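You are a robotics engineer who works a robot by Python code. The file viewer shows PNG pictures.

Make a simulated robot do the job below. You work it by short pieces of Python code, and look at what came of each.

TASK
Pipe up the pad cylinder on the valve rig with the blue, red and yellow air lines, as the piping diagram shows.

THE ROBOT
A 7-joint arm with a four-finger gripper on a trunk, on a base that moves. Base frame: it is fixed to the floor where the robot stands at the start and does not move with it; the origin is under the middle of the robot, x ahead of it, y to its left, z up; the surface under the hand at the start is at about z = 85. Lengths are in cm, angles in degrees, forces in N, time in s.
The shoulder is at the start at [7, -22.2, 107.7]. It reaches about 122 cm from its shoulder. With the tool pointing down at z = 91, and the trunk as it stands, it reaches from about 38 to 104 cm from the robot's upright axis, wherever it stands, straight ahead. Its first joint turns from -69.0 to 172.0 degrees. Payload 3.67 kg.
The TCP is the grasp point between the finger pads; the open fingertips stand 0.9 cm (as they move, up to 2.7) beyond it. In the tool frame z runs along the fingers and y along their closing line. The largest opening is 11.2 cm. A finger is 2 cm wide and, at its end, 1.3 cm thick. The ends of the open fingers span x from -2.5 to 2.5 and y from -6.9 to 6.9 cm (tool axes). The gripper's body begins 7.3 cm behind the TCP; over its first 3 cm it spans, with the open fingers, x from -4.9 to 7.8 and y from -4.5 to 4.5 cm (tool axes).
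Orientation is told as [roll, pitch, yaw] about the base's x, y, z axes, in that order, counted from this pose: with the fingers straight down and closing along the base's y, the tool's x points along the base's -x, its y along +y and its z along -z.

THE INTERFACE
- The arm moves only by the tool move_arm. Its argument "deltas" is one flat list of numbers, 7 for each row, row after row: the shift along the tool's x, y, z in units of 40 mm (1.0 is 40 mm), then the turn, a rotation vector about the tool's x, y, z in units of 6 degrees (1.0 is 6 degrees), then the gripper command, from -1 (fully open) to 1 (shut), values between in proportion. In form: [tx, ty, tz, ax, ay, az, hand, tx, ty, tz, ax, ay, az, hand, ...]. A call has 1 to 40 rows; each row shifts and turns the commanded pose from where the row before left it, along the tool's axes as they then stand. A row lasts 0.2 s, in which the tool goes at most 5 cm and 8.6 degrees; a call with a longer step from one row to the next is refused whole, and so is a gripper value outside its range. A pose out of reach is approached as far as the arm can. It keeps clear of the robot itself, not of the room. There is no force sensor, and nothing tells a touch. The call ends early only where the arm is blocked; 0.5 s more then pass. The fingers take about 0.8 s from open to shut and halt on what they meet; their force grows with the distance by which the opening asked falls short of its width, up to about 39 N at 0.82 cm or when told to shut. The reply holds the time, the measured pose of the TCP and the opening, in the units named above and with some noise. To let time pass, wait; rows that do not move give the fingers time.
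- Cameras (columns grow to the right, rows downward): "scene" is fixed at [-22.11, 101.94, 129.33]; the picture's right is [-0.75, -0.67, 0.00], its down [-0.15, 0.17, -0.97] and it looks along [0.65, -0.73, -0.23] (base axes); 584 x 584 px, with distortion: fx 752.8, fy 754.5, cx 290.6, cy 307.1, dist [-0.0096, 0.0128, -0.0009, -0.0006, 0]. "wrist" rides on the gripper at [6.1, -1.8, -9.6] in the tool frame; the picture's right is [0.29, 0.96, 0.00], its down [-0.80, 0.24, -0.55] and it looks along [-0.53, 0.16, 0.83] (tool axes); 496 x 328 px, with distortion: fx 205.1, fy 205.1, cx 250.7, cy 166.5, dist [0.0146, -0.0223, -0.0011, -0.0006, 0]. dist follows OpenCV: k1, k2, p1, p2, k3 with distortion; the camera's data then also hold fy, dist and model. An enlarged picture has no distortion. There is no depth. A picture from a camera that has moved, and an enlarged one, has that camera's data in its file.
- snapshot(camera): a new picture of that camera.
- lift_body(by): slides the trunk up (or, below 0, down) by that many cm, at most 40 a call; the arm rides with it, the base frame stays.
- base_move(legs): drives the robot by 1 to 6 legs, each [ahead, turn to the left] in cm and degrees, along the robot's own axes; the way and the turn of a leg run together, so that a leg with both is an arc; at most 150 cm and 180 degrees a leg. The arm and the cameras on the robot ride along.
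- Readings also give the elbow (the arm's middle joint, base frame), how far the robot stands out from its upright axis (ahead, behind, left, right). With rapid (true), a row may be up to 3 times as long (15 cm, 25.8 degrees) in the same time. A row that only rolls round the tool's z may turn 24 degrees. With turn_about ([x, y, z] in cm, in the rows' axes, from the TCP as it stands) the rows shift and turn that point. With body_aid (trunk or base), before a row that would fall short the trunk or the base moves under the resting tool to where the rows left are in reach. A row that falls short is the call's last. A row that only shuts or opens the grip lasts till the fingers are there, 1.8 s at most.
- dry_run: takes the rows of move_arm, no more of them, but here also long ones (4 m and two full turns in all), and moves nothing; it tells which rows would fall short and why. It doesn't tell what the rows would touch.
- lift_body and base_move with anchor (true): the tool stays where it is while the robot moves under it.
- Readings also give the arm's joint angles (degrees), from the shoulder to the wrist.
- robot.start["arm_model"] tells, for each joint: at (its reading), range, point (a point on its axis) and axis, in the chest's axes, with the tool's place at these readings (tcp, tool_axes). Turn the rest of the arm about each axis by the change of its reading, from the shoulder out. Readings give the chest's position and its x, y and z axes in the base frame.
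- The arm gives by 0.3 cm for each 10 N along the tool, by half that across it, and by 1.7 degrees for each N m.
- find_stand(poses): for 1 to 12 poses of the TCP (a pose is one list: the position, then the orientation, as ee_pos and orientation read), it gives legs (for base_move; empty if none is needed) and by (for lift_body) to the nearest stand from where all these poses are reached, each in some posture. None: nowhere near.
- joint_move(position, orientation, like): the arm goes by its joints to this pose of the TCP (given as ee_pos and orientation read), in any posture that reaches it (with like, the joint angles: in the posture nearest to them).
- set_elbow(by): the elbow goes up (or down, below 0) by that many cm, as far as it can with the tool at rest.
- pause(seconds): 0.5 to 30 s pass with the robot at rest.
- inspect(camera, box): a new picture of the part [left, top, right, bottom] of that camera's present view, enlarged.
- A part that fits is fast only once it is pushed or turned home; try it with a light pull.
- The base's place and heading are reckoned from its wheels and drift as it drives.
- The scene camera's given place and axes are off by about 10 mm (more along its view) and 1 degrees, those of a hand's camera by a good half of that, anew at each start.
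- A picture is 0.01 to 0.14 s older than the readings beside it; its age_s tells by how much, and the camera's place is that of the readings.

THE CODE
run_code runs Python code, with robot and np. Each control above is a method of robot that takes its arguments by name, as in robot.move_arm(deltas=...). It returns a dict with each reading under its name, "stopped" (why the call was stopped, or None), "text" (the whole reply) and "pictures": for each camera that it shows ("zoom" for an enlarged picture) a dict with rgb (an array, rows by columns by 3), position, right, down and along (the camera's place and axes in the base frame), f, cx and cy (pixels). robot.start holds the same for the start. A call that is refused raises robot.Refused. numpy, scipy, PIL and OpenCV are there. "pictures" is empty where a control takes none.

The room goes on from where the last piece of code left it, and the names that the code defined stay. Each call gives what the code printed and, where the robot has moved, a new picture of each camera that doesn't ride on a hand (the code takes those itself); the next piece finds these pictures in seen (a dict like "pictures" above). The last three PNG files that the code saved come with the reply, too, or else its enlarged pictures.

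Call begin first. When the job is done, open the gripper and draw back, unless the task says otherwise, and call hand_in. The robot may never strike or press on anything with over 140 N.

Request:
begin()

```text
The code runs in /workdir/runs/start0.
clock: 0.0
ee_pos: [50.84, 17.77, 126.46]
orientation: [0.0, 0.0, -0.1]
grip_width: 11.18
joint angles: [131.5, 12.2, 91.9, 96.6, 131.6, 95.1, -93.0]
elbow: [45.75, -29.35, 142.05]
trunk travel left (down, up): [-52.5, 31.5]
robot x, y, heading: [0.04, -0.22, 0.1]
stands out: [56.9, 28.0, 30.0, 36.2]
chest position: [0.03, 0.1, 107.76]
chest axes: [[1.0, 0.0, -0.0002], [0.0, 1.0, 0.0002], [0.0002, -0.0002, 1.0]]
at 0 s; pictures: scene
```

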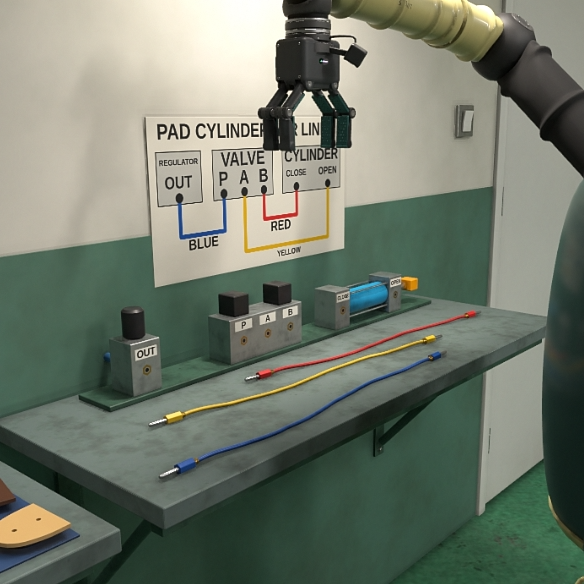

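```python
from PIL import Image
import json
print({k:v for k,v in robot.start.items() if k not in('pictures',)})
r=robot.inspect(camera='scene',box=[135,100,365,300])
Image.fromarray(r['pictures']['zoom']['rgb']).save('a.png')
r=robot.inspect(camera='scene',box=[70,250,490,500])
Image.fromarray(r['pictures']['zoom']['rgb']).save('b.png')
r=robot.snapshot(camera='wrist')
print({k:v for k,v in r['pictures']['wrist'].items() if k!='rgb'})
Image.fromarray(r['pictures']['wrist']['rgb']).save('c.png')
print(r['text'])
```

```text
{'stopped': None, 'text': 'clock: 0.0\nee_pos: [50.84, 17.77, 126.46]\norientation: [0.0, 0.0, -0.1]\ngrip_width: 11.18\njoint angles: [131.5, 12.2, 91.9, 96.6, 131.6, 95.1, -93.0]\nelbow: [45.75, -29.35, 142.05]\ntrunk travel left (down, up): [-52.5, 31.5]\nrobot x, y, heading: [0.04, -0.22, 0.1]\nstands out: [56.9, 28.0, 30.0, 36.2]\nchest position: [0.03, 0.1, 107.76]\nchest axes: [[1.0, 0.0, -0.0002], [0.0, 1.0, 0.0002], [0.0002, -0.0002, 1.0]]', 'clock': 0.0, 'ee_pos': [50.84, 17.77, 126.46], 'orientation': [0.0, 0.0, -0.1], 'grip_width': 11.18, 'joint angles': [131.5, 12.2, 91.9, 96.6, 131.6, 95.1, -93.0], 'elbow': [45.75, -29.35, 142.05], 'trunk travel left (down, up)': [-52.5, 31.5], 'robot x, y, heading': [0.04, -0.22, 0.1], 'stands out': [56.9, 28.0, 30.0, 36.2], 'chest position': [0.03, 0.1, 107.76], 'chest axes': [[1.0, 0.0, -0.0002], [0.0, 1.0, 0.0002], [0.0002, -0.0002, 1.0]], 'arm_model': {'at': [131.48, 12.24, 91.86, 96.62, 131.65, 95.1, -92.99], 'range': [[-66.0, 170.0], [-23.0, 147.0], [-147.0, 147.0], [2.0, 144.0], [-164.0, 164.0], [-115.0, 115.0], [-172.0, 172.0]], 'point': [[6.98, -13.6, 0.01], [6.98, -22.13, 0.01], [18.4, -25.44, 10.11], [45.55, -29.58, 34.28], [49.07, -14.66, 38.06], [50.76, 17.81, 40.96], [50.76, 17.81, 35.46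]], 'axis': [[0.0, -1.0, 0.0002], [0.6624, -0.0001, -0.7491], [0.7321, -0.212, 0.6474], [-0.6672, -0.0316, 0.7442], [0.052, 0.9947, 0.0888], [-0.9986, 0.0522, -0.0002], [0.0002, -0.0001, -1.0]], 'slides': [False, False, False, False, False, False, False], 'tcp': [50.77, 17.81, 18.81], 'tool_axes': [[-1.0, 0.0, -0.0002], [0.0, 1.0, -0.0001], [0.0002, -0.0001, -1.0]]}}
{'position': array([ 44.7 ,  15.88, 136.29]), 'right': array([-0.2876,  0.9578, -0.    ]), 'down': array([0.7971, 0.2393, 0.5544]), 'along': array([ 0.5309,  0.1594, -0.8322]), 'f': 205.1, 'cx': 250.7, 'cy': 166.5, 'fy': 205.1, 'dist': array([ 0.0146, -0.0223, -0.0011, -0.0006,  0.    ]), 'model': 'radial', 'age_s': 0.028}
taken
at 0 s; pictures: a.png, b.png, c.png
```

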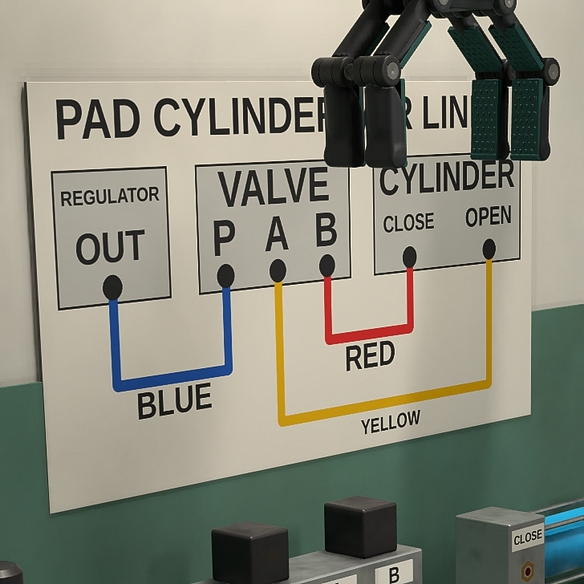

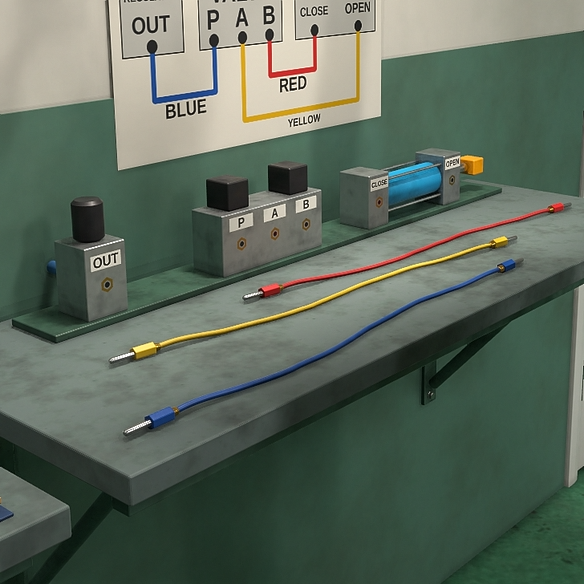

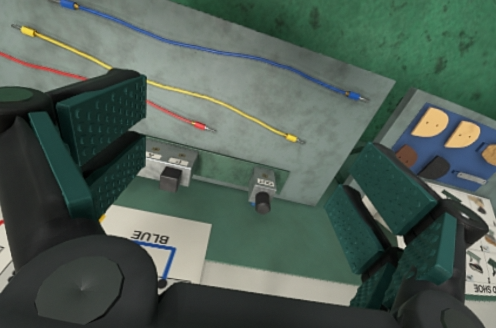

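```python
import cv2, time
from scipy.spatial.transform import Rotation as Rot
R0=np.array([[-1,0,0],[0,1,0],[0,0,-1.]])
def Rof(o): return Rot.from_euler('xyz',o,degrees=True).as_matrix()@R0
def oof(R): return Rot.from_matrix(R@R0.T).as_euler('xyz',degrees=True)
def ray(p,uv):
    uv=np.array(uv,float)
    if 'dist' in p and p['dist'] is not None:
        K=np.array([[p['f'],0,p['cx']],[0,p.get('fy',p['f']),p['cy']],[0,0,1]])
        n=cv2.undistortPoints(uv.reshape(1,1,2),K,np.array(p['dist'],float)).ravel()
    else: n=np.array([(uv[0]-p['cx'])/p['f'],(uv[1]-p['cy'])/p.get('fy',p['f'])])
    d=n[0]*np.array(p['right'])+n[1]*np.array(p['down'])+np.array(p['along'])
    return np.array(p['position'],float),d/np.linalg.norm(d)
def onz(p,uv,z):
    o,d=ray(p,uv); return o+d*(z-o[2])/d[2]
def tri(rs):
    A=np.zeros((3,3));b=np.zeros(3)
    for o,d in rs:
        M=np.eye(3)-np.outer(d,d);A+=M;b+=M@o
    x=np.linalg.solve(A,b)
    return x,[np.linalg.norm(np.cross(x-o,d)) for o,d in rs]
def save(p,n): Image.fromarray(p['rgb'] if isinstance(p,dict) else p).save(n)
sc=robot.start['pictures']['scene']
w0=r['pictures']['wrist']
np.set_printoptions(precision=2,suppress=True)
for n,a,b in [('blueL',(186,466),(355,96)),('yelL',(175,417),(292,138)),('redL',(264,373),(200,126)),('yelR',(429,340),(27,31)),('blueR',(435,357),(65,4)),('OUT',(147,370),(266,176))]:
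    print(n,tri([ray(sc,a),ray(w0,b)]),onz(sc,a,85.7),onz(w0,b,85.7))
print('redR',onz(sc,(471,315),85.7))
r=robot.inspect(camera='scene',box=[95,300,205,440]);save(r['pictures']['zoom'],'a.png')
r=robot.inspect(camera='scene',box=[205,270,315,390]);save(r['pictures']['zoom'],'b.png')
r=robot.inspect(camera='scene',box=[310,260,490,380]);save(r['pictures']['zoom'],'c.png')
print({k:v for k,v in r['pictures']['zoom'].items() if k!='rgb'})
```

```text
blueL (array([49.69, 43.02, 86.11]), [np.float64(0.6609615680790748), np.float64(0.6609615680790838)]) [49.47 42.44 85.7 ] [50.24 43.77 85.7 ]
yelL (array([64.04, 32.94, 86.25]), [np.float64(0.6932563363121983), np.float64(0.6932563363121954)]) [64.  32.2 85.7] [64.87 33.63 85.7 ]
redL (array([67.81,  9.01, 86.39]), [np.float64(0.5361893826865565), np.float64(0.5361893826865429)]) [68.52  7.53 85.7 ] [68.6   9.22 85.7 ]
yelR (array([ 57.24, -29.86,  85.96]), [np.float64(0.4810015380142237), np.float64(0.4810015380142256)]) [ 57.63 -31.39  85.7 ] [ 57.64 -29.7   85.7 ]
blueR (array([ 50.32, -20.89,  85.78]), [np.float64(0.43468276297387426), np.float64(0.4346827629738589)]) [ 50.35 -21.75  85.7 ] [ 50.65 -20.61  85.7 ]
OUT (array([75.17, 29.24, 90.47]), [np.float64(0.5543773058934847), np.float64(0.5543773058935065)]) [85.84 20.66 85.7 ] [78.97 31.06 85.7 ]
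redR [ 61.63 -56.79  85.7 ]
{'position': array([-22.11, 101.94, 129.33]), 'right': array([-0.75, -0.67,  0.  ]), 'down': array([-0.15,  0.17, -0.97]), 'along': array([ 0.65, -0.73, -0.23]), 'f': 2438.7, 'cx': -63.0, 'cy': 249.9, 'age_s': 0.019}
at 0 s; pictures: a.png, b.png, c.png
```

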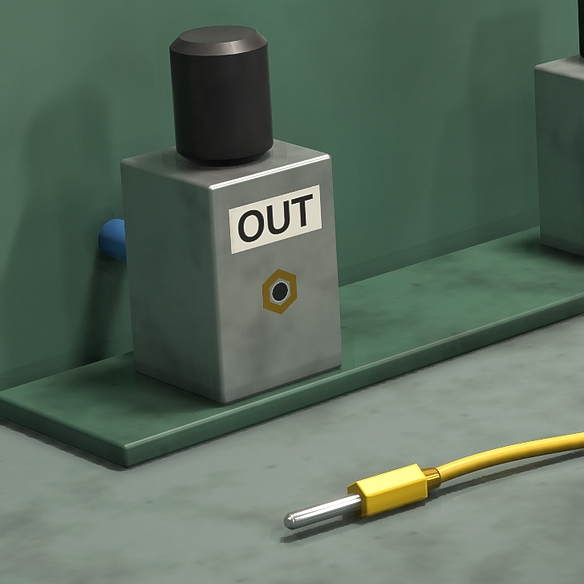

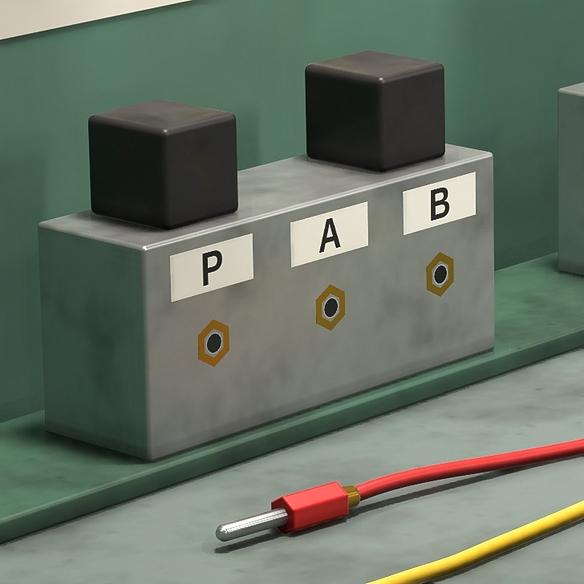

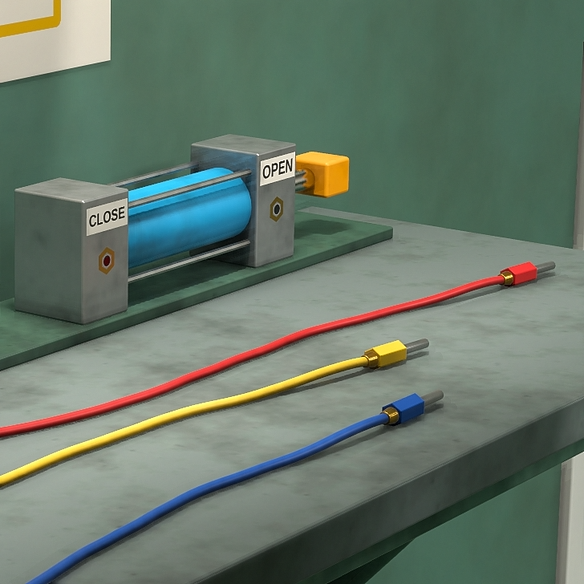

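```python
def onx(p,uv,x):
    o,d=ray(p,uv); return o+d*(x-o[0])/d[0]
for n,uv in dict(OUT=(147,370),P=(244,340),A=(268,333),B=(290,326),CL=(343,312),OP=(395,296)).items(): print(n,onx(sc,uv,75))
class S: pass
st=S(); st.g=-1; st.last=robot.start
def rd(r=None):
    if r is None:
        r=robot.pause(seconds=0.5)
    st.last=r
    return np.array(r['ee_pos']),Rof(r['orientation'])
st.p=np.array([50.8,17.8,126.5]); st.R=Rof([0,0,0])
def rows_to(p0,R0_,p1,R1,g,step=3.0,ang=7.0):
    dp=np.array(p1,float)-p0; rv=Rot.from_matrix(R0_.T@R1).as_rotvec()
    n=max(1,int(np.ceil(max(np.linalg.norm(dp)/step,np.degrees(np.linalg.norm(rv))/ang))))
    rows=[];R=R0_.copy()
    for i in range(n):
        rows.append(list(R.T@dp/n/4)+list(np.degrees(rv)/n/6)+[g])
        R=R@Rot.from_rotvec(rv/n).as_matrix()
    return rows
def brief(r): return f"t={r['clock']} pos={r['ee_pos']} o={r['orientation']} w={r['grip_width']} q={r['joint angles']} stop={r['stopped']}"
def send(rows,**kw):
    for i in range(0,len(rows),40):
        r=robot.move_arm(deltas=[float(v) for row in rows[i:i+40] for v in row],**kw)
        st.last=r
        if r['stopped']: print('STOPPED',r['text']); break
    return r
def go(p,o=None,g=None,step=3.0,ang=7.0,v=True):
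    if g is not None: st.g=g
    p0=np.array(st.last['ee_pos']);Ra=Rof(st.last['orientation'])
    R1=st.R if o is None else (Rof(o) if np.ndim(o)==1 else o)
    r=send(rows_to(p0,Ra,p,R1,st.g,step,ang))
    st.p=np.array(p,float);st.R=R1
    if v: print(brief(r))
    return r
rows=rows_to(np.array(robot.start['ee_pos']),Rof([0,0,0]),[58,10,108],Rof([0,0,0]),-1)
print(robot.dry_run(deltas=[float(v) for row in rows for v in row])['text'])
r=go([58,10,108],[0,0,0])
print(r['text'],r['pictures'].keys())
r=robot.snapshot(camera='wrist');save(r['pictures']['wrist'],'a.png');print(r.keys())
```

```text
OUT [75.   28.82 90.08]
P [75.    6.12 90.41]
A [75.   -0.44 90.42]
B [75.   -6.86 90.55]
CL [ 75.   -24.15  90.25]
OP [ 75.   -44.15  90.46]
every row is in reach
t=2.1 pos=[58.09, 10.09, 107.91] o=[0.1, 0.1, -0.1] w=11.18 q=[120.4, 21.0, 82.5, 108.5, 118.2, 85.0, -95.6] stop=None
clock: 2.1
ee_pos: [58.09, 10.09, 107.91]
orientation: [0.1, 0.1, -0.1]
grip_width: 11.18
joint angles: [120.4, 21.0, 82.5, 108.5, 118.2, 85.0, -95.6]
elbow: [50.4, -37.67, 132.12]
joints allow a turn about the tool's z of: [300.0, -80.0]
trunk travel left (down, up): [-52.5, 31.5]
robot x, y, heading: [0.04, -0.22, 0.1]
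stands out: [63.0, 28.0, 30.0, 44.8]
chest position: [0.01, 0.09, 107.77]
chest axes: [[1.0, 0.0001, 0.0], [-0.0001, 1.0, 0.0002], [0.0, -0.0002, 1.0]] dict_keys([])
dict_keys(['stopped', 'text', 'taken', 'pictures'])
at 2 s; pictures: scene, a.png
```

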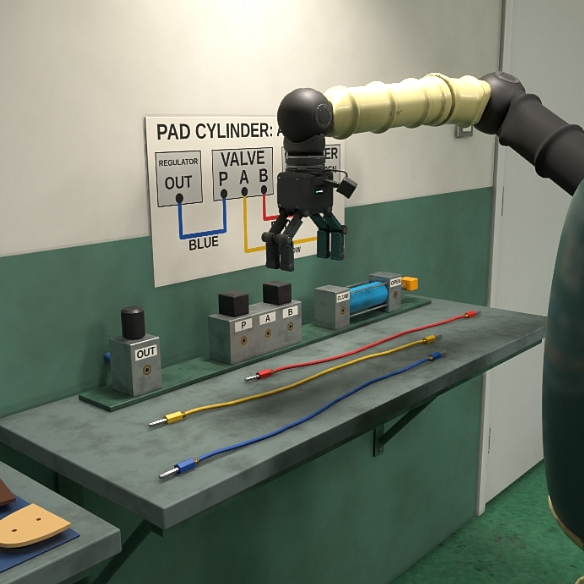

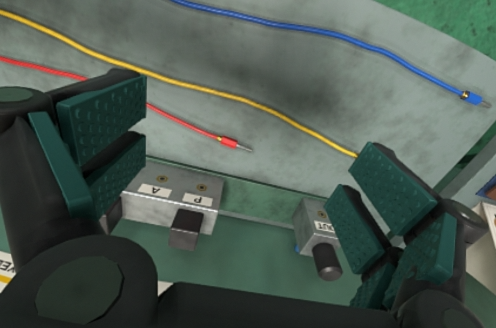

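```python
np.set_printoptions(precision=3,suppress=True)
for i in range(6):
    r=robot.snapshot(camera='wrist');p=r['pictures']['wrist'];print(p['position'],p['right'],p['along'],r['taken'])
for i in range(6):
    r=robot.pause(seconds=0.5);print(brief(r))
r=robot.inspect(camera='wrist',box=[195,115,278,170]);save(r['pictures']['zoom'],'a.png');print({k:v for k,v in r['pictures']['zoom'].items() if k!='rgb'},r['pictures']['zoom']['rgb'].shape)
r=robot.inspect(camera='wrist',box=[135,160,235,230]);save(r['pictures']['zoom'],'b.png')
r=robot.inspect(camera='scene',box=[250,165,370,285]);save(r['pictures']['zoom'],'c.png')
```

```text
[ 51.93   8.05 117.74] [-0.289  0.957  0.   ] [ 0.53   0.16  -0.833] 
[ 51.93   8.05 117.74] [-0.289  0.957  0.   ] [ 0.53   0.16  -0.833] 
[ 51.93   8.05 117.74] [-0.289  0.957  0.   ] [ 0.53   0.16  -0.833] 
[ 51.93   8.05 117.74] [-0.289  0.957  0.   ] [ 0.53   0.16  -0.833] 
[ 51.93   8.05 117.74] [-0.289  0.957  0.   ] [ 0.53   0.16  -0.833] 
[ 51.93   8.05 117.74] [-0.289  0.957  0.   ] [ 0.53   0.16  -0.833] 
t=2.6 pos=[58.09, 10.1, 107.93] o=[0.0, 0.0, -0.1] w=11.18 q=[120.5, 21.0, 82.5, 108.6, 118.2, 85.0, -95.6] stop=None
t=3.1 pos=[58.1, 10.1, 107.93] o=[0.0, 0.0, -0.1] w=11.18 q=[120.5, 21.0, 82.5, 108.5, 118.2, 85.0, -95.5] stop=None
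t=3.6 pos=[58.1, 10.1, 107.93] o=[0.0, 0.0, -0.1] w=11.18 q=[120.5, 21.0, 82.5, 108.5, 118.2, 85.0, -95.5] stop=None
t=4.1 pos=[58.1, 10.1, 107.93] o=[0.0, 0.0, -0.1] w=11.18 q=[120.5, 21.0, 82.5, 108.5, 118.2, 85.0, -95.5] stop=None
t=4.7 pos=[58.1, 10.1, 107.93] o=[0.0, 0.0, -0.1] w=11.18 q=[120.5, 21.0, 82.5, 108.5, 118.2, 85.0, -95.5] stop=None
t=5.2 pos=[58.1, 10.1, 107.93] o=[0.0, 0.0, -0.1] w=11.18 q=[120.5, 21.0, 82.5, 108.5, 118.2, 85.0, -95.5] stop=None
{'position': array([ 51.93,   8.07, 117.75]), 'right': array([-0.288,  0.958, -0.001]), 'down': array([0.797, 0.24 , 0.554]), 'along': array([ 0.531,  0.159, -0.833]), 'f': 1211.6, 'cx': 331.4, 'cy': 303.4, 'age_s': 0.041} (324, 496, 3)
at 5 s; pictures: scene, a.png, b.png, c.png
```

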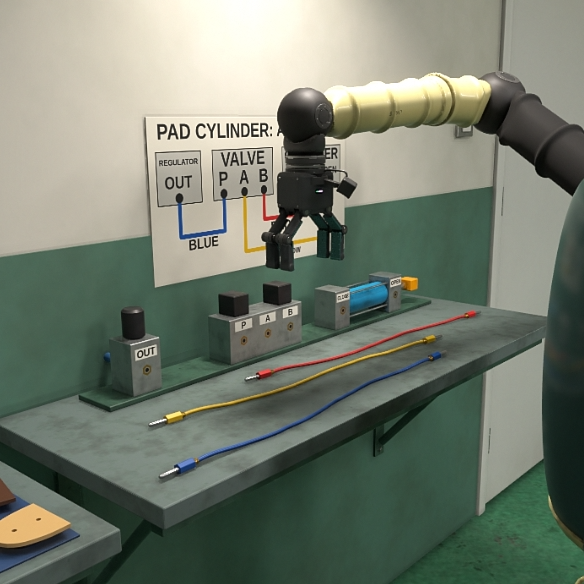

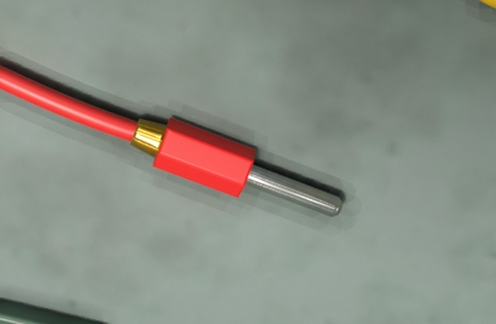

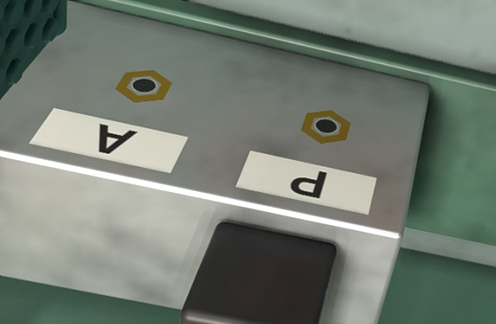

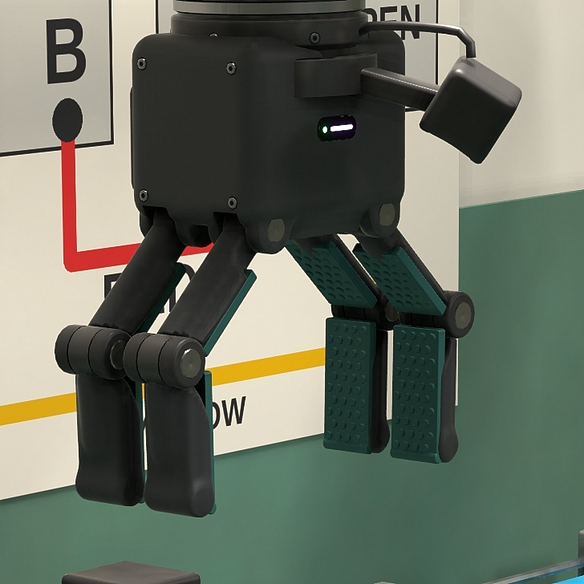

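```python
def camR(p): 
    M=np.array([p['right'],p['down'],p['along']],float).T
    u,s,vt=np.linalg.svd(M);return u@vt
cal=np.zeros(6)
def truecam(p,c=None):
    c=cal if c is None else c
    R=camR(p);return np.array(p['position'],float)+R@c[:3],R@Rot.from_rotvec(c[3:]).as_matrix()
def proj(p,X,c=None):
    o,R=truecam(p,c);q=(np.atleast_2d(X)-o)@R
    x,y=q[:,0]/q[:,2],q[:,1]/q[:,2]
    if p.get('dist') is not None:
        k1,k2,p1,p2,k3=p['dist'];r2=x*x+y*y;k=1+k1*r2+k2*r2*r2
        x,y=x*k+2*p1*x*y+p2*(r2+2*x*x),y*k+p1*(r2+2*y*y)+2*p2*x*y
    uv=np.c_[p['f']*x+p['cx'],p.get('fy',p['f'])*y+p['cy']]
    return uv[0] if np.ndim(X)==1 else uv
def wray(p,uv,c=None):
    o,R=truecam(p,c);q=dict(p);q.update(position=o,right=R[:,0],down=R[:,1],along=R[:,2]);return ray(q,uv)
def wz(p,uv,z):
    o,d=wray(p,uv); return o+d*(z-o[2])/d[2]
def snap(): return robot.snapshot(camera='wrist')['pictures']['wrist']
def zoomat(w,X,hw=42):
    u,v=proj(w,np.array(X,float));hh=hw*328/496
    if not(5<u<491 and 5<v<323): return None
    u=min(max(u,hw),496-hw);v=min(max(v,hh),328-hh)
    return robot.inspect(camera='wrist',box=[int(round(u-hw)),int(round(v-hh)),int(round(u+hw)),int(round(v+hh))])['pictures']['zoom']
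from scipy import ndimage as ndi
def findport(z,near):
    im=z['rgb'];hsv=cv2.cvtColor(im,cv2.COLOR_RGB2HSV).astype(int)
    m=(hsv[...,0]>12)&(hsv[...,0]<32)&(hsv[...,1]>110)&(hsv[...,2]>50)
    m=ndi.binary_closing(m,iterations=2)
    lab,n=ndi.label(m);best=None
    for i in range(1,n+1):
        a=lab==i
        if a.sum()<150: continue
        f=ndi.binary_fill_holes(a);h=f&~a
        if h.sum()<0.12*f.sum(): continue
        g=im.astype(float).mean(2);vals=g[h];thr=(np.percentile(vals,15)+np.percentile(vals,88))/2
        d=ndi.binary_erosion(h,iterations=1)&(g<thr)
        l2,n2=ndi.label(d)
        if n2==0: continue
        d=l2==(1+np.argmax(ndi.sum(d,l2,range(1,n2+1))))
        c=np.array(ndi.center_of_mass(f))[::-1];cd=np.array(ndi.center_of_mass(d))[::-1]
        e=np.linalg.norm(c-near)
        if best is None or e<best[0]: best=(e,c,cd,f.sum(),d.sum())
    return best
ports=dict(OUT=[75,29.2,90.4],P=[75,6.6,90.4],A=[75,0,90.4],B=[75,-6.4,90.4],CL=[75,-23.6,90.4],OP=[75,-43.6,90.4])
obs=[];tiles=[]
def survey(names):
    robot.pause(seconds=0.5);w=snap()
    for n in names:
        z=zoomat(w,ports[n])
        if z is None: continue
        b=findport(z,proj(z,np.array(ports[n])))
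        im=z['rgb'].copy()
        if b is not None and b[0]<150:
            obs.append((n,z,b[1],b[2]));cv2.circle(im,tuple(int(x) for x in b[2]),2,(255,0,0),-1);print(' ',n,b)
        tiles.append(cv2.resize(im,(248,164)))
    return w
def sheet(ts,n,cols=4):
    ts=list(ts)
    while len(ts)%cols: ts.append(np.zeros_like(ts[0]))
    save(np.vstack([np.hstack(ts[i:i+cols]) for i in range(0,len(ts),cols)]),n)
survey(['P','A'])
go([62,3,100],[0,0,0]);w=survey(['P','A','B'])
go([62,0,97],[0,-20,0]);w=survey(['P','A','B']);save(w,'b.png')
go([62,8,98],[0,-10,-35]);w=survey(['P','A','B','CL'])
go([62,-8,98],[0,-10,35]);w=survey(['P','A','B','OUT'])
sheet(tiles,'a.png')
```

```text
P (np.float64(23.673804497190254), array([241.508, 184.577]), array([241.734, 183.636]), np.int64(1908), np.int64(349))
  A (np.float64(25.14464685227498), array([244.703, 186.094]), array([245.127, 185.153]), np.int64(2077), np.int64(379))
t=6.9 pos=[61.83, 2.99, 100.18] o=[0.1, 0.0, -0.1] w=11.18 q=[115.9, 28.0, 77.4, 112.0, 111.3, 81.8, -100.1] stop=None
  P (np.float64(32.631520831026215), array([244.353, 193.4  ]), array([244.668, 191.997]), np.int64(3378), np.int64(606))
  A (np.float64(33.49052849839705), array([251.161, 194.725]), array([251.624, 193.346]), np.int64(3583), np.int64(654))
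  B (np.float64(32.94118949026691), array([247.65 , 194.268]), array([248.19, 192.87]), np.int64(3995), np.int64(728))
t=8.5 pos=[62.17, -0.05, 97.04] o=[0.0, -20.1, 0.2] w=11.18 q=[119.1, 31.5, 71.8, 124.2, 88.8, 74.6, -88.5] stop=None
  P (np.float64(12.085209325056221), array([241.233, 173.334]), array([241.805, 172.425]), np.int64(3813), np.int64(671))
  A (np.float64(13.52556130154842), array([247.029, 174.526]), array([247.3  , 173.476]), np.int64(4353), np.int64(802))
  B (np.float64(14.68059943941173), array([246.457, 176.626]), array([246.827, 175.415]), np.int64(4703), np.int64(855))
t=10.7 pos=[61.86, 8.01, 97.85] o=[-0.4, -10.0, -34.7] w=11.18 q=[118.2, 19.3, 73.7, 111.6, 104.5, 80.8, -57.9] stop=None
  P (np.float64(43.26009462132521), array([285.874, 188.109]), array([285.425, 186.759]), np.int64(4197), np.int64(760))
  A (np.float64(44.01045265062619), array([285.768, 184.553]), array([285.344, 183.336]), np.int64(3327), np.int64(605))
  B (np.float64(41.56722961035485), array([285.106, 182.852]), array([284.503, 181.867]), np.int64(2875), np.int64(525))
t=13.8 pos=[62.04, -8.25, 98.02] o=[-0.1, -10.3, 34.9] w=11.18 q=[114.5, 44.3, 77.1, 122.8, 100.0, 76.9, -138.0] stop=None
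  P (np.float64(25.154397629576067), array([221.697, 166.845]), array([222.778, 166.368]), np.int64(2182), np.int64(397))
  A (np.float64(27.60871955928739), array([222.785, 170.402]), array([224.033, 169.703]), np.int64(3102), np.int64(569))
  B (np.float64(36.42134294926066), array([213.318, 168.87 ]), array([214.883, 168.114]), np.int64(4562), np.int64(832))
  OUT (np.float64(14.698360272073774), array([233.865, 164.188]), array([234.536, 163.761]), np.int64(757), np.int64(138))
at 14 s; pictures: scene, b.png, a.png
```

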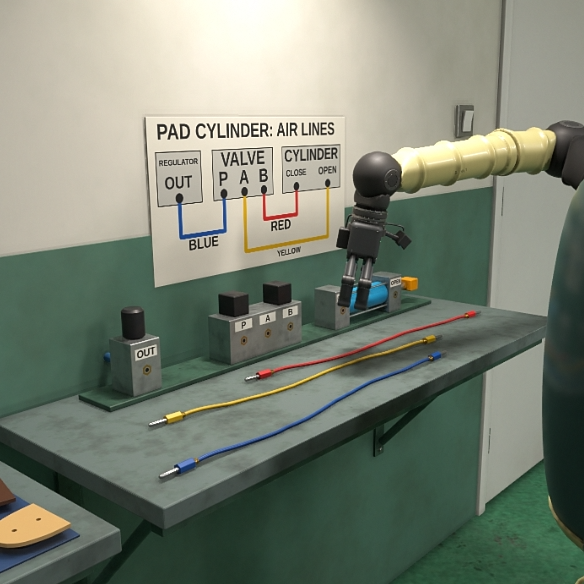

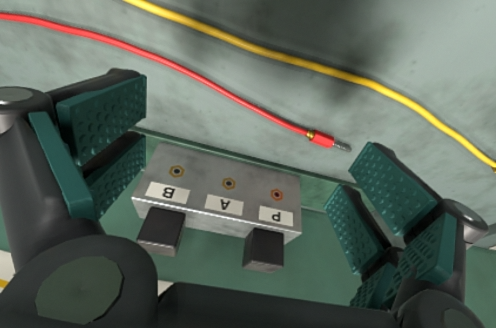

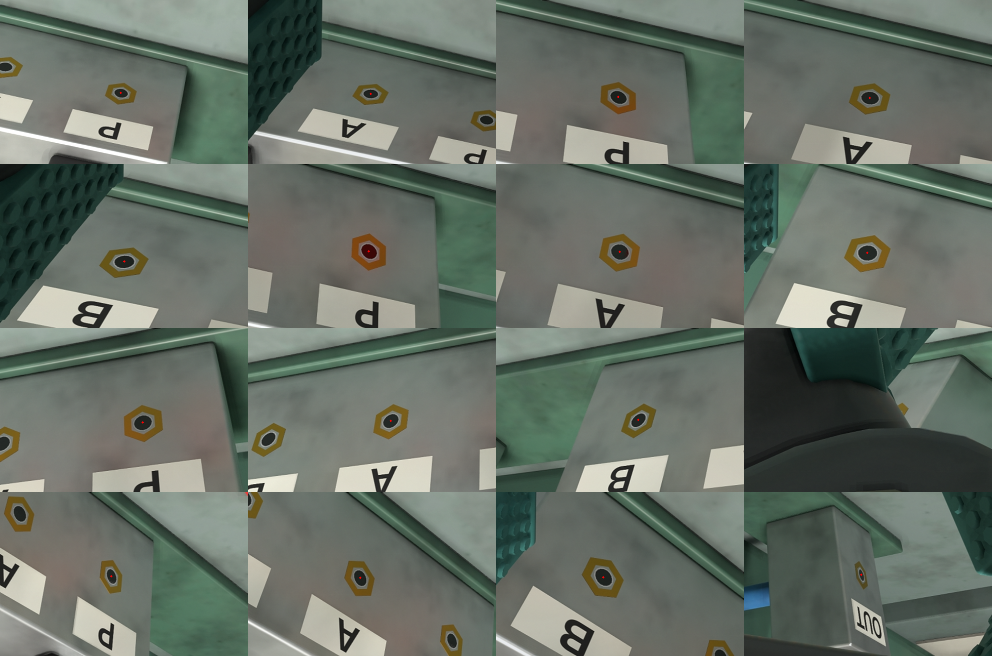

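```python
tiles=[]
go([62,-22,99],[0,0,0]);w=survey(['CL'])
go([62,-30,98],[0,-20,25]);w=survey(['CL','B'])
go([62,-36,98],[0,-10,-30]);w=survey(['OP'])
go([64,-45,97],[0,0,0]);w=survey(['OP']);save(w,'b.png')
go([62,-50,98],[0,-20,25]);w=survey(['OP','CL'])
go([58,-15,102],[0,-15,-30]);w=survey(['CL','OP','B'])
go([58,15,102],[0,-10,30]);w=survey(['OUT'])
go([64,28,97],[0,0,0]);w=survey(['OUT'])
go([62,36,98],[0,-20,-30]);w=survey(['OUT','P'])
sheet(tiles,'a.png')
from scipy.optimize import least_squares
names=list(ports)
def res(x):
    out=[]
    for n,z,c,cd in obs:
        X=x[6+3*names.index(n):9+3*names.index(n)];out+=list(proj(z,X,x[:6])-c)
    return np.r_[out,x[:3]/0.5,x[3:6]/0.01]
x0=np.r_[np.zeros(6),np.array([ports[n] for n in names]).ravel()]
s=least_squares(res,x0,loss='soft_l1',f_scale=2)
print(s.x[:3],np.degrees(s.x[3:6]));print(s.x[6:].reshape(-1,3));
for o_,e in zip(obs,s.fun[:-6].reshape(-1,2)): print(o_[0],e)
print(np.sqrt(np.diag(np.linalg.inv(s.jac.T@s.jac)))[:9])
```

```text
t=15.9 pos=[61.93, -21.68, 98.92] o=[0.1, 0.4, 0.0] w=11.18 q=[118.9, 54.5, 71.8, 119.7, 107.5, 87.1, -118.0] stop=None
  CL (np.float64(34.57982690028136), array([250.304, 196.311]), array([250.891, 194.743]), np.int64(3953), np.int64(723))
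t=17.9 pos=[62.11, -30.05, 98.14] o=[-0.3, -20.2, 24.9] w=11.18 q=[118.1, 71.8, 73.3, 127.9, 92.3, 75.5, -148.6] stop=None
  CL (np.float64(17.511466147630465), array([230.288, 166.821]), array([231.323, 166.121]), np.int64(3193), np.int64(579))
  B (np.float64(16.25000122297436), array([230.493, 163.545]), array([231.276, 163.015]), np.int64(1510), np.int64(272))
t=20.5 pos=[61.97, -36.05, 98.12] o=[-0.1, -9.8, -30.0] w=11.18 q=[120.4, 69.3, 70.4, 122.5, 94.0, 90.7, -98.6] stop=None
  OP (np.float64(36.88650623748256), array([277.307, 187.874]), array([276.895, 186.657]), np.int64(3404), np.int64(621))
t=23.0 pos=[63.98, -45.03, 96.81] o=[0.2, 0.1, 0.3] w=11.18 q=[119.3, 73.1, 69.0, 111.4, 100.4, 93.6, -143.2] stop=None
  OP (np.float64(35.70010428782086), array([256.69 , 198.086]), array([257.278, 196.367]), np.int64(4897), np.int64(902))
t=25.0 pos=[62.22, -49.75, 97.9] o=[-0.1, -19.2, 23.6] w=11.18 q=[121.4, 86.5, 71.2, 117.4, 94.7, 81.3, -172.3] stop=None
  OP (np.float64(18.046370803770056), array([234.816, 172.475]), array([235.868, 171.729]), np.int64(3384), np.int64(621))
  CL (np.float64(12.837454969766263), array([236.567, 167.816]), array([237.271, 167.259]), np.int64(1387), np.int64(251))
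t=28.3 pos=[57.81, -14.87, 102.26] o=[-0.3, -15.2, -29.7] w=11.18 q=[121.0, 47.4, 76.6, 129.2, 98.0, 90.0, -71.4] stop=None
  CL (np.float64(30.33968374016581), array([273.872, 173.952]), array([273.494, 173.067]), np.int64(2183), np.int64(401))
  OP (np.float64(32.367532381369976), array([282.988, 169.793]), array([282.547, 169.022]), np.int64(1525), np.int64(278))
  B (np.float64(24.88525055183424), array([269.307, 177.05 ]), array([268.693, 178.366]), np.int64(3001), np.int64(609))
t=31.3 pos=[58.25, 15.04, 102.21] o=[0.5, -9.9, 29.9] w=11.18 q=[112.0, 18.3, 86.5, 112.4, 102.0, 80.6, -116.2] stop=None
  OUT (np.float64(23.77324122266437), array([226.553, 166.093]), array([227.396, 165.494]), np.int64(1744), np.int64(316))
t=33.4 pos=[64.18, 27.76, 96.7] o=[-0.1, -0.2, -0.2] w=11.18 q=[108.2, 1.0, 82.1, 88.7, 108.3, 83.3, -94.6] stop=None
  OUT (np.float64(38.60295288704101), array([230.459, 195.104]), array([230.976, 193.442]), np.int64(4810), np.int64(880))
t=35.7 pos=[61.79, 36.24, 98.1] o=[0.3, -19.8, -30.1] w=11.18 q=[117.5, -13.3, 76.1, 83.6, 102.5, 84.9, -57.4] stop=None
  OUT (np.float64(29.585516464190384), array([273.957, 175.167]), array([273.563, 174.228]), np.int64(3361), np.int64(613))
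[-0.22   0.153  0.891] [-0.166 -0.32   0.177]
[[ 76.329  28.953  90.149]
 [ 76.351   6.523  90.154]
 [ 76.32   -0.007  90.167]
 [ 76.33   -6.508  90.14 ]
 [ 76.307 -23.554  90.185]
 [ 76.208 -43.531  90.224]]
P [6.799 1.439]
A [6.169 0.596]
P [-0.866 -2.466]
A [-0.935 -1.788]
B [-0.209 -0.458]
P [1.944 0.344]
A [2.552 0.663]
B [5.446 0.162]
P [-1.983  0.225]
A [-2.411  0.179]
B [-2.09  -0.322]
P [-1.524  0.517]
A [-1.885  0.216]
B [-2.291 -0.33 ]
OUT [-1.813 -1.417]
CL [-0.203 -0.565]
CL [-0.313  0.111]
B [ 0.384 -1.972]
OP [ 5.718 -2.977]
OP [-4.414  1.309]
OP [ 2.014 -1.222]
CL [ 1.101 -1.625]
CL [0.667 3.588]
OP [-1.512  5.485]
B [1.718 1.967]
OUT [0.105 0.199]
OUT [ 6.312 -0.213]
OUT [-3.394  1.34 ]
[0.076 0.081 0.054 0.002 0.002 0.001 0.05  0.044 0.089]
at 36 s; pictures: scene, b.png, a.png
```

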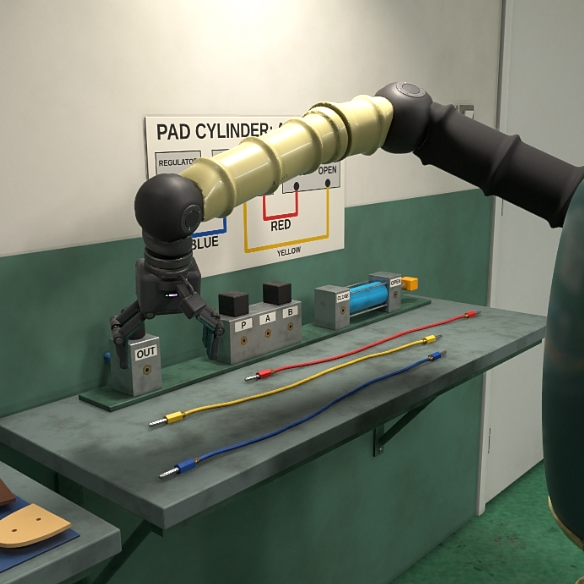

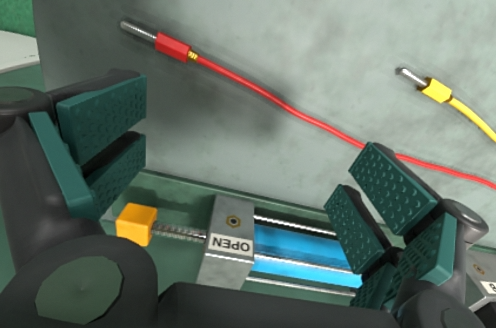

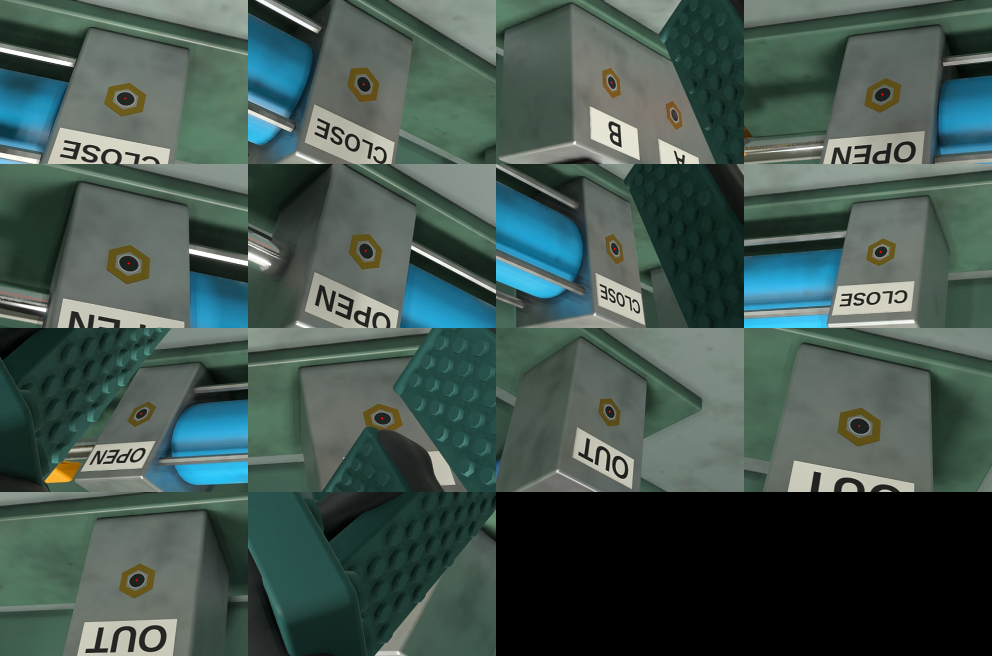

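```python
cal=s.x[:6].copy()
for i,n in enumerate(names): ports[n]=s.x[6+3*i:9+3*i].copy()
am=robot.start['arm_model']
def fk(q,chest=np.array([0.02,0.1,107.76])):
    T=np.eye(4);pts=[]
    for i in range(7):
        a=np.array(am['axis'][i]);a=a/np.linalg.norm(a);p=np.array(am['point'][i])
        R=Rot.from_rotvec(a*np.radians(q[i]-am['at'][i])).as_matrix()
        M=np.eye(4);M[:3,:3]=R;M[:3,3]=p-R@p
        pts.append(T[:3,:3]@p+T[:3,3]+chest);T=T@M
    return T[:3,:3]@np.array(am['tcp'])+T[:3,3]+chest,T[:3,:3]@np.array(am['tool_axes']).T,pts
go([56,25,110],[0,0,0])
r=go([50,5,122],[0,0,0])
q=np.array(r['joint angles']);print(fk(q)[0],oof(fk(q)[1]))
q2=q.copy();q2[4]-=180;q2[5]*=-1;q2[6]+=180
print(q2,fk(q2)[0],oof(fk(q2)[1]))
for t in np.linspace(0,1,7): print(fk(q+(q2-q)*t)[0])
def dry(p,o):
    rows=rows_to(np.array(st.last['ee_pos']),Rof(st.last['orientation']),p,Rof(o),st.g,step=10,ang=20)
    return robot.dry_run(deltas=[float(v) for row in rows for v in row])['text']
for p,o in [([68,7,88],[0,0,85]),([64,31,88],[0,0,85]),([50,41,88],[0,0,90]),([61,-54,88],[0,0,-100]),([73.5,-43.5,92],[0,0,0]),([73.5,29,92],[0,0,0])]:
    print(p,o,dry(p,o))
```

```text
t=37.9 pos=[55.86, 25.04, 110.05] o=[-0.4, -0.1, 0.3] w=11.18 q=[116.1, 4.8, 90.7, 96.2, 116.0, 90.3, -88.8] stop=None
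t=40.1 pos=[50.07, 4.91, 121.93] o=[0.3, 0.1, -0.4] w=11.18 q=[123.2, 26.7, 98.0, 111.3, 126.6, 98.7, -89.9] stop=None
[ 50.048   5.034 122.094] [ 0.37   0.147 -0.328]
[123.2  26.7  98.  111.3 -53.4 -98.7  90.1] [ 50.065   5.033 122.091] [ 0.37   0.148 -0.331]
[ 50.048   5.034 122.094]
[ 60.212  16.571 128.369]
[ 60.596  24.158 141.201]
[ 50.208  26.762 147.726]
[ 39.766  24.248 141.253]
[ 40.023  16.658 128.415]
[ 50.065   5.033 122.091]
[68, 7, 88] [0, 0, 85] would fall short: row 5 (row 5: joint 7 at its end (1 is at the shoulder); short by 4.6 cm and 11.0 degrees; another posture of the arm reaches the last pose; with body_aid the robot looks for a place from which the rows are in reach)
[64, 31, 88] [0, 0, 85] would fall short: row 5 (row 5: joint 7 at its end (1 is at the shoulder); short by 1.7 cm and 4.0 degrees; another posture of the arm reaches the last pose; with body_aid the robot looks for a place from which the rows are in reach)
[50, 41, 88] [0, 0, 90] every row is in reach
[61, -54, 88] [0, 0, -100] every row is in reach
[73.5, -43.5, 92] [0, 0, 0] every row is in reach
[73.5, 29, 92] [0, 0, 0] every row is in reach
at 40 s; pictures: scene
```

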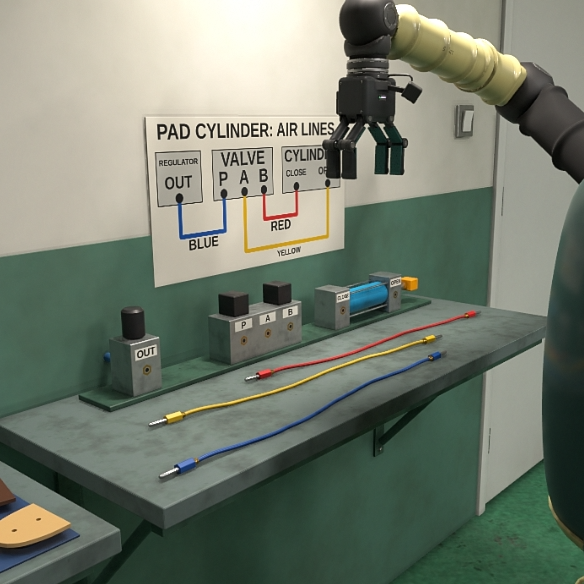

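```python
try:
    r=robot.joint_move(position=[50,5,122],orientation=[0,0,0],like=[float(v) for v in q2]);st.last=r;print(r['text'])
except robot.Refused as e: print('refused',e)
for p,o in [([68,7,88],[0,0,85]),([64,31,88],[0,0,85]),([50,41,88],[0,0,90]),([61,-54,88],[0,0,-100]),([57,-28,88],[0,0,-100]),([50,-19,88],[0,0,-100]),([73.5,-43.5,92],[0,0,0]),([73.5,29,92],[0,0,0])]:
    print(p,o,dry(p,o))
```

```text
clock: 46.4
ee_pos: [50.09, 4.97, 122.01]
orientation: [0.0, -0.1, -0.2]
grip_width: 11.18
joint angles: [128.0, 26.8, 92.6, 111.2, -51.1, -95.3, 87.3]
elbow: [44.49, -42.21, 137.45]
trunk travel left (down, up): [-52.5, 31.5]
robot x, y, heading: [0.04, -0.22, 0.1]
stands out: [56.2, 28.0, 30.0, 49.7]
chest position: [-0.01, -0.09, 107.68]
chest axes: [[1.0, 0.0, -0.0001], [0.0, 1.0, 0.0002], [0.0001, -0.0002, 1.0]]
[68, 7, 88] [0, 0, 85] every row is in reach
[64, 31, 88] [0, 0, 85] every row is in reach
[50, 41, 88] [0, 0, 90] every row is in reach
[61, -54, 88] [0, 0, -100] every row is in reach
[57, -28, 88] [0, 0, -100] every row is in reach
[50, -19, 88] [0, 0, -100] every row is in reach
[73.5, -43.5, 92] [0, 0, 0] every row is in reach
[73.5, 29, 92] [0, 0, 0] every row is in reach
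at 46 s; pictures: scene
```

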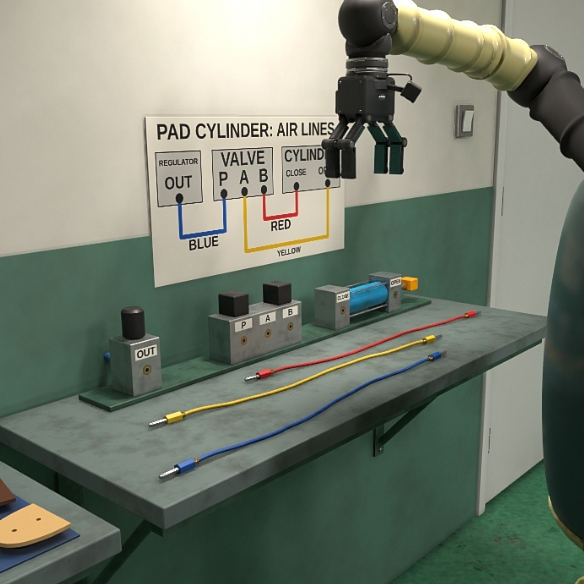

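```python
def gw(w): return 1-2*w/11.18
def grip(w=None,g=None,n=1):
    st.g=gw(w) if g is None else g
    r=send([[0,0,0,0,0,0,st.g]]*n);print(brief(r));return r
def szoom(X,hw=45):
    p=sc;u,v=proj(p,np.array(X,float),np.zeros(6))
    u=min(max(u,hw),584-hw);v=min(max(v,hw),584-hw)
    return robot.inspect(camera='scene',box=[int(u-hw),int(v-hw),int(u+hw),int(v+hw)])['pictures']['zoom']
go([58,10,105],[0,0,-45])
z1=szoom([58,10,109],55)
grip(3.5,n=3);w35=snap();z2=szoom([58,10,109],55)
grip(1.3,n=3);w13=snap();z3=szoom([58,10,109],55)
go([58,10,105],[0,0,45]);z4=szoom([58,10,109],55)
sheet([z1['rgb'],z2['rgb'],z3['rgb'],z4['rgb']],'a.png',2)
sheet([w35['rgb'],w13['rgb']],'b.png',2)
```

```text
t=48.3 pos=[57.73, 10.04, 105.22] o=[-0.3, 0.3, -45.0] w=11.18 q=[124.0, 19.9, 75.8, 110.1, -59.8, -78.7, 127.9] stop=None
t=49.4 pos=[57.75, 10.11, 105.12] o=[-0.2, -0.2, -45.0] w=3.51 q=[124.3, 19.8, 75.6, 110.2, -60.0, -78.6, 128.0] stop=None
t=50.4 pos=[57.7, 10.15, 105.11] o=[-0.2, -0.2, -45.0] w=1.34 q=[124.3, 19.7, 75.6, 110.2, -60.0, -78.5, 128.1] stop=None
t=53.6 pos=[58.22, 10.07, 104.87] o=[0.3, 0.1, 45.3] w=1.34 q=[113.0, 21.6, 87.5, 109.8, -67.6, -88.4, 42.2] stop=None
at 54 s; pictures: scene, a.png, b.png
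```

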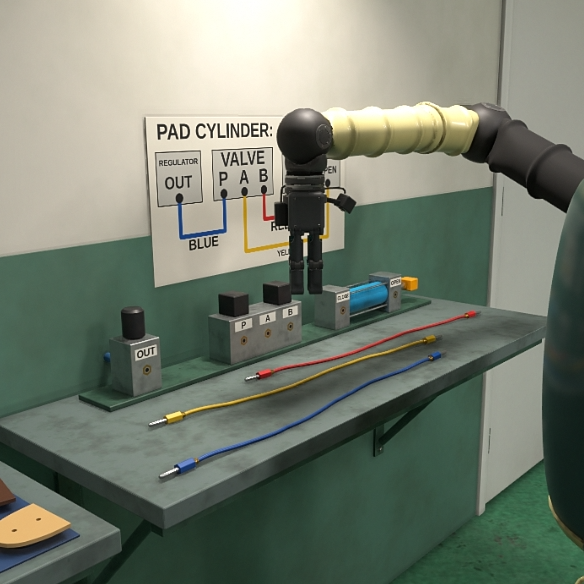

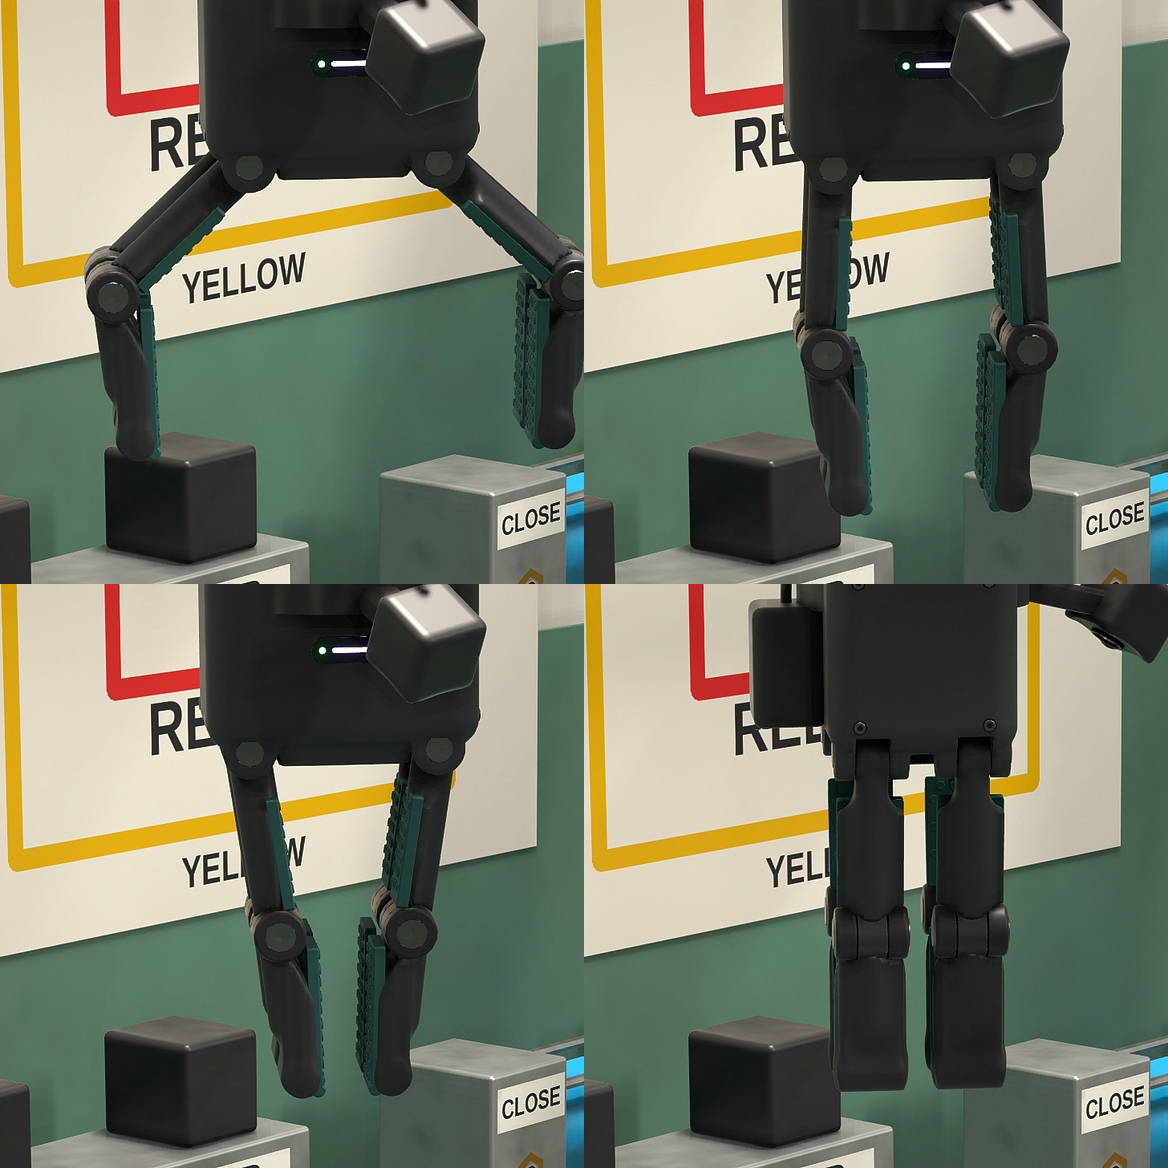

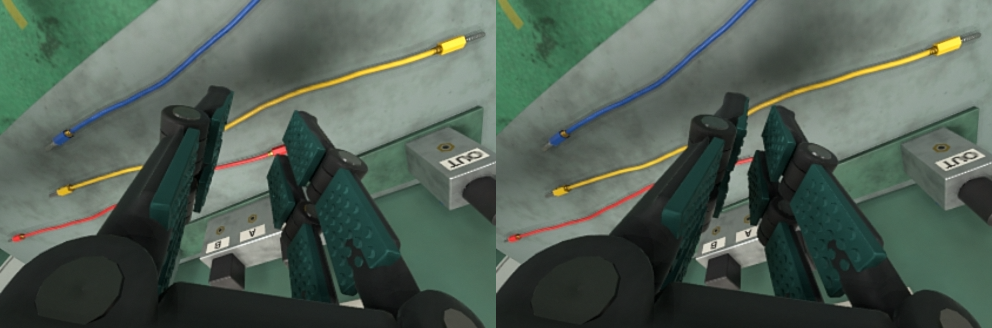

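```python
def settle(p=None,o=None,n=3,tol=0.05):
    p=st.p if p is None else np.array(p,float);R=st.R if o is None else Rof(o)
    for i in range(n):
        e=p-np.array(st.last['ee_pos']);a=np.degrees(Rot.from_matrix(Rof(st.last['orientation']).T@R).magnitude())
        if np.linalg.norm(e)<tol and a<0.25: break
        go(p,R,v=False)
    print(brief(st.last))
grip(g=-1,n=3)
X=np.array([68.5,10,85.7]);zs=[]
for p,o in [([62,10,94],[0,0,0]),([66,2,95],[0,0,80]),([62,18,96],[0,0,-30])]:
    go(p,o);go(p,o);robot.pause(seconds=0.5);w=snap();zs.append(zoomat(w,X,50))
sheet([cv2.resize(z['rgb'],None,fx=2,fy=2,interpolation=cv2.INTER_CUBIC) for z in zs[:1]],'a.png',1)
sheet([cv2.resize(z['rgb'],None,fx=2,fy=2,interpolation=cv2.INTER_CUBIC) for z in zs[1:2]],'b.png',1)
sheet([cv2.resize(z['rgb'],None,fx=2,fy=2,interpolation=cv2.INTER_CUBIC) for z in zs[2:]],'c.png',1)
```

```text
t=55.0 pos=[58.24, 9.88, 104.84] o=[0.4, 0.0, 45.2] w=11.21 q=[113.0, 21.6, 87.5, 109.9, -67.6, -88.3, 42.2] stop=None
t=57.0 pos=[61.89, 9.97, 93.95] o=[-0.1, 0.0, 0.2] w=11.21 q=[110.8, 20.0, 76.8, 108.7, -73.1, -78.8, 84.6] stop=None
t=57.4 pos=[61.98, 10.13, 93.97] o=[-0.2, 0.0, -0.4] w=11.21 q=[110.9, 20.0, 76.8, 108.5, -73.0, -78.7, 84.9] stop=None
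t=60.8 pos=[66.17, 2.0, 95.06] o=[-0.2, -0.3, 80.4] w=11.21 q=[105.8, 29.0, 82.5, 108.4, -77.1, -85.7, -2.2] stop=None
t=61.3 pos=[66.08, 1.98, 94.87] o=[0.1, 0.1, 79.8] w=11.21 q=[105.8, 29.0, 82.3, 108.5, -76.8, -85.9, -1.7] stop=None
t=65.4 pos=[62.08, 18.0, 96.1] o=[-0.1, -0.4, -30.3] w=11.21 q=[114.1, 11.0, 75.7, 101.9, -68.6, -76.9, 115.7] stop=None
t=65.8 pos=[61.92, 17.91, 95.95] o=[0.2, 0.2, -29.8] w=11.21 q=[113.9, 11.1, 75.8, 102.1, -68.4, -76.6, 115.2] stop=None
at 66 s; pictures: scene, a.png, b.png, c.png
```

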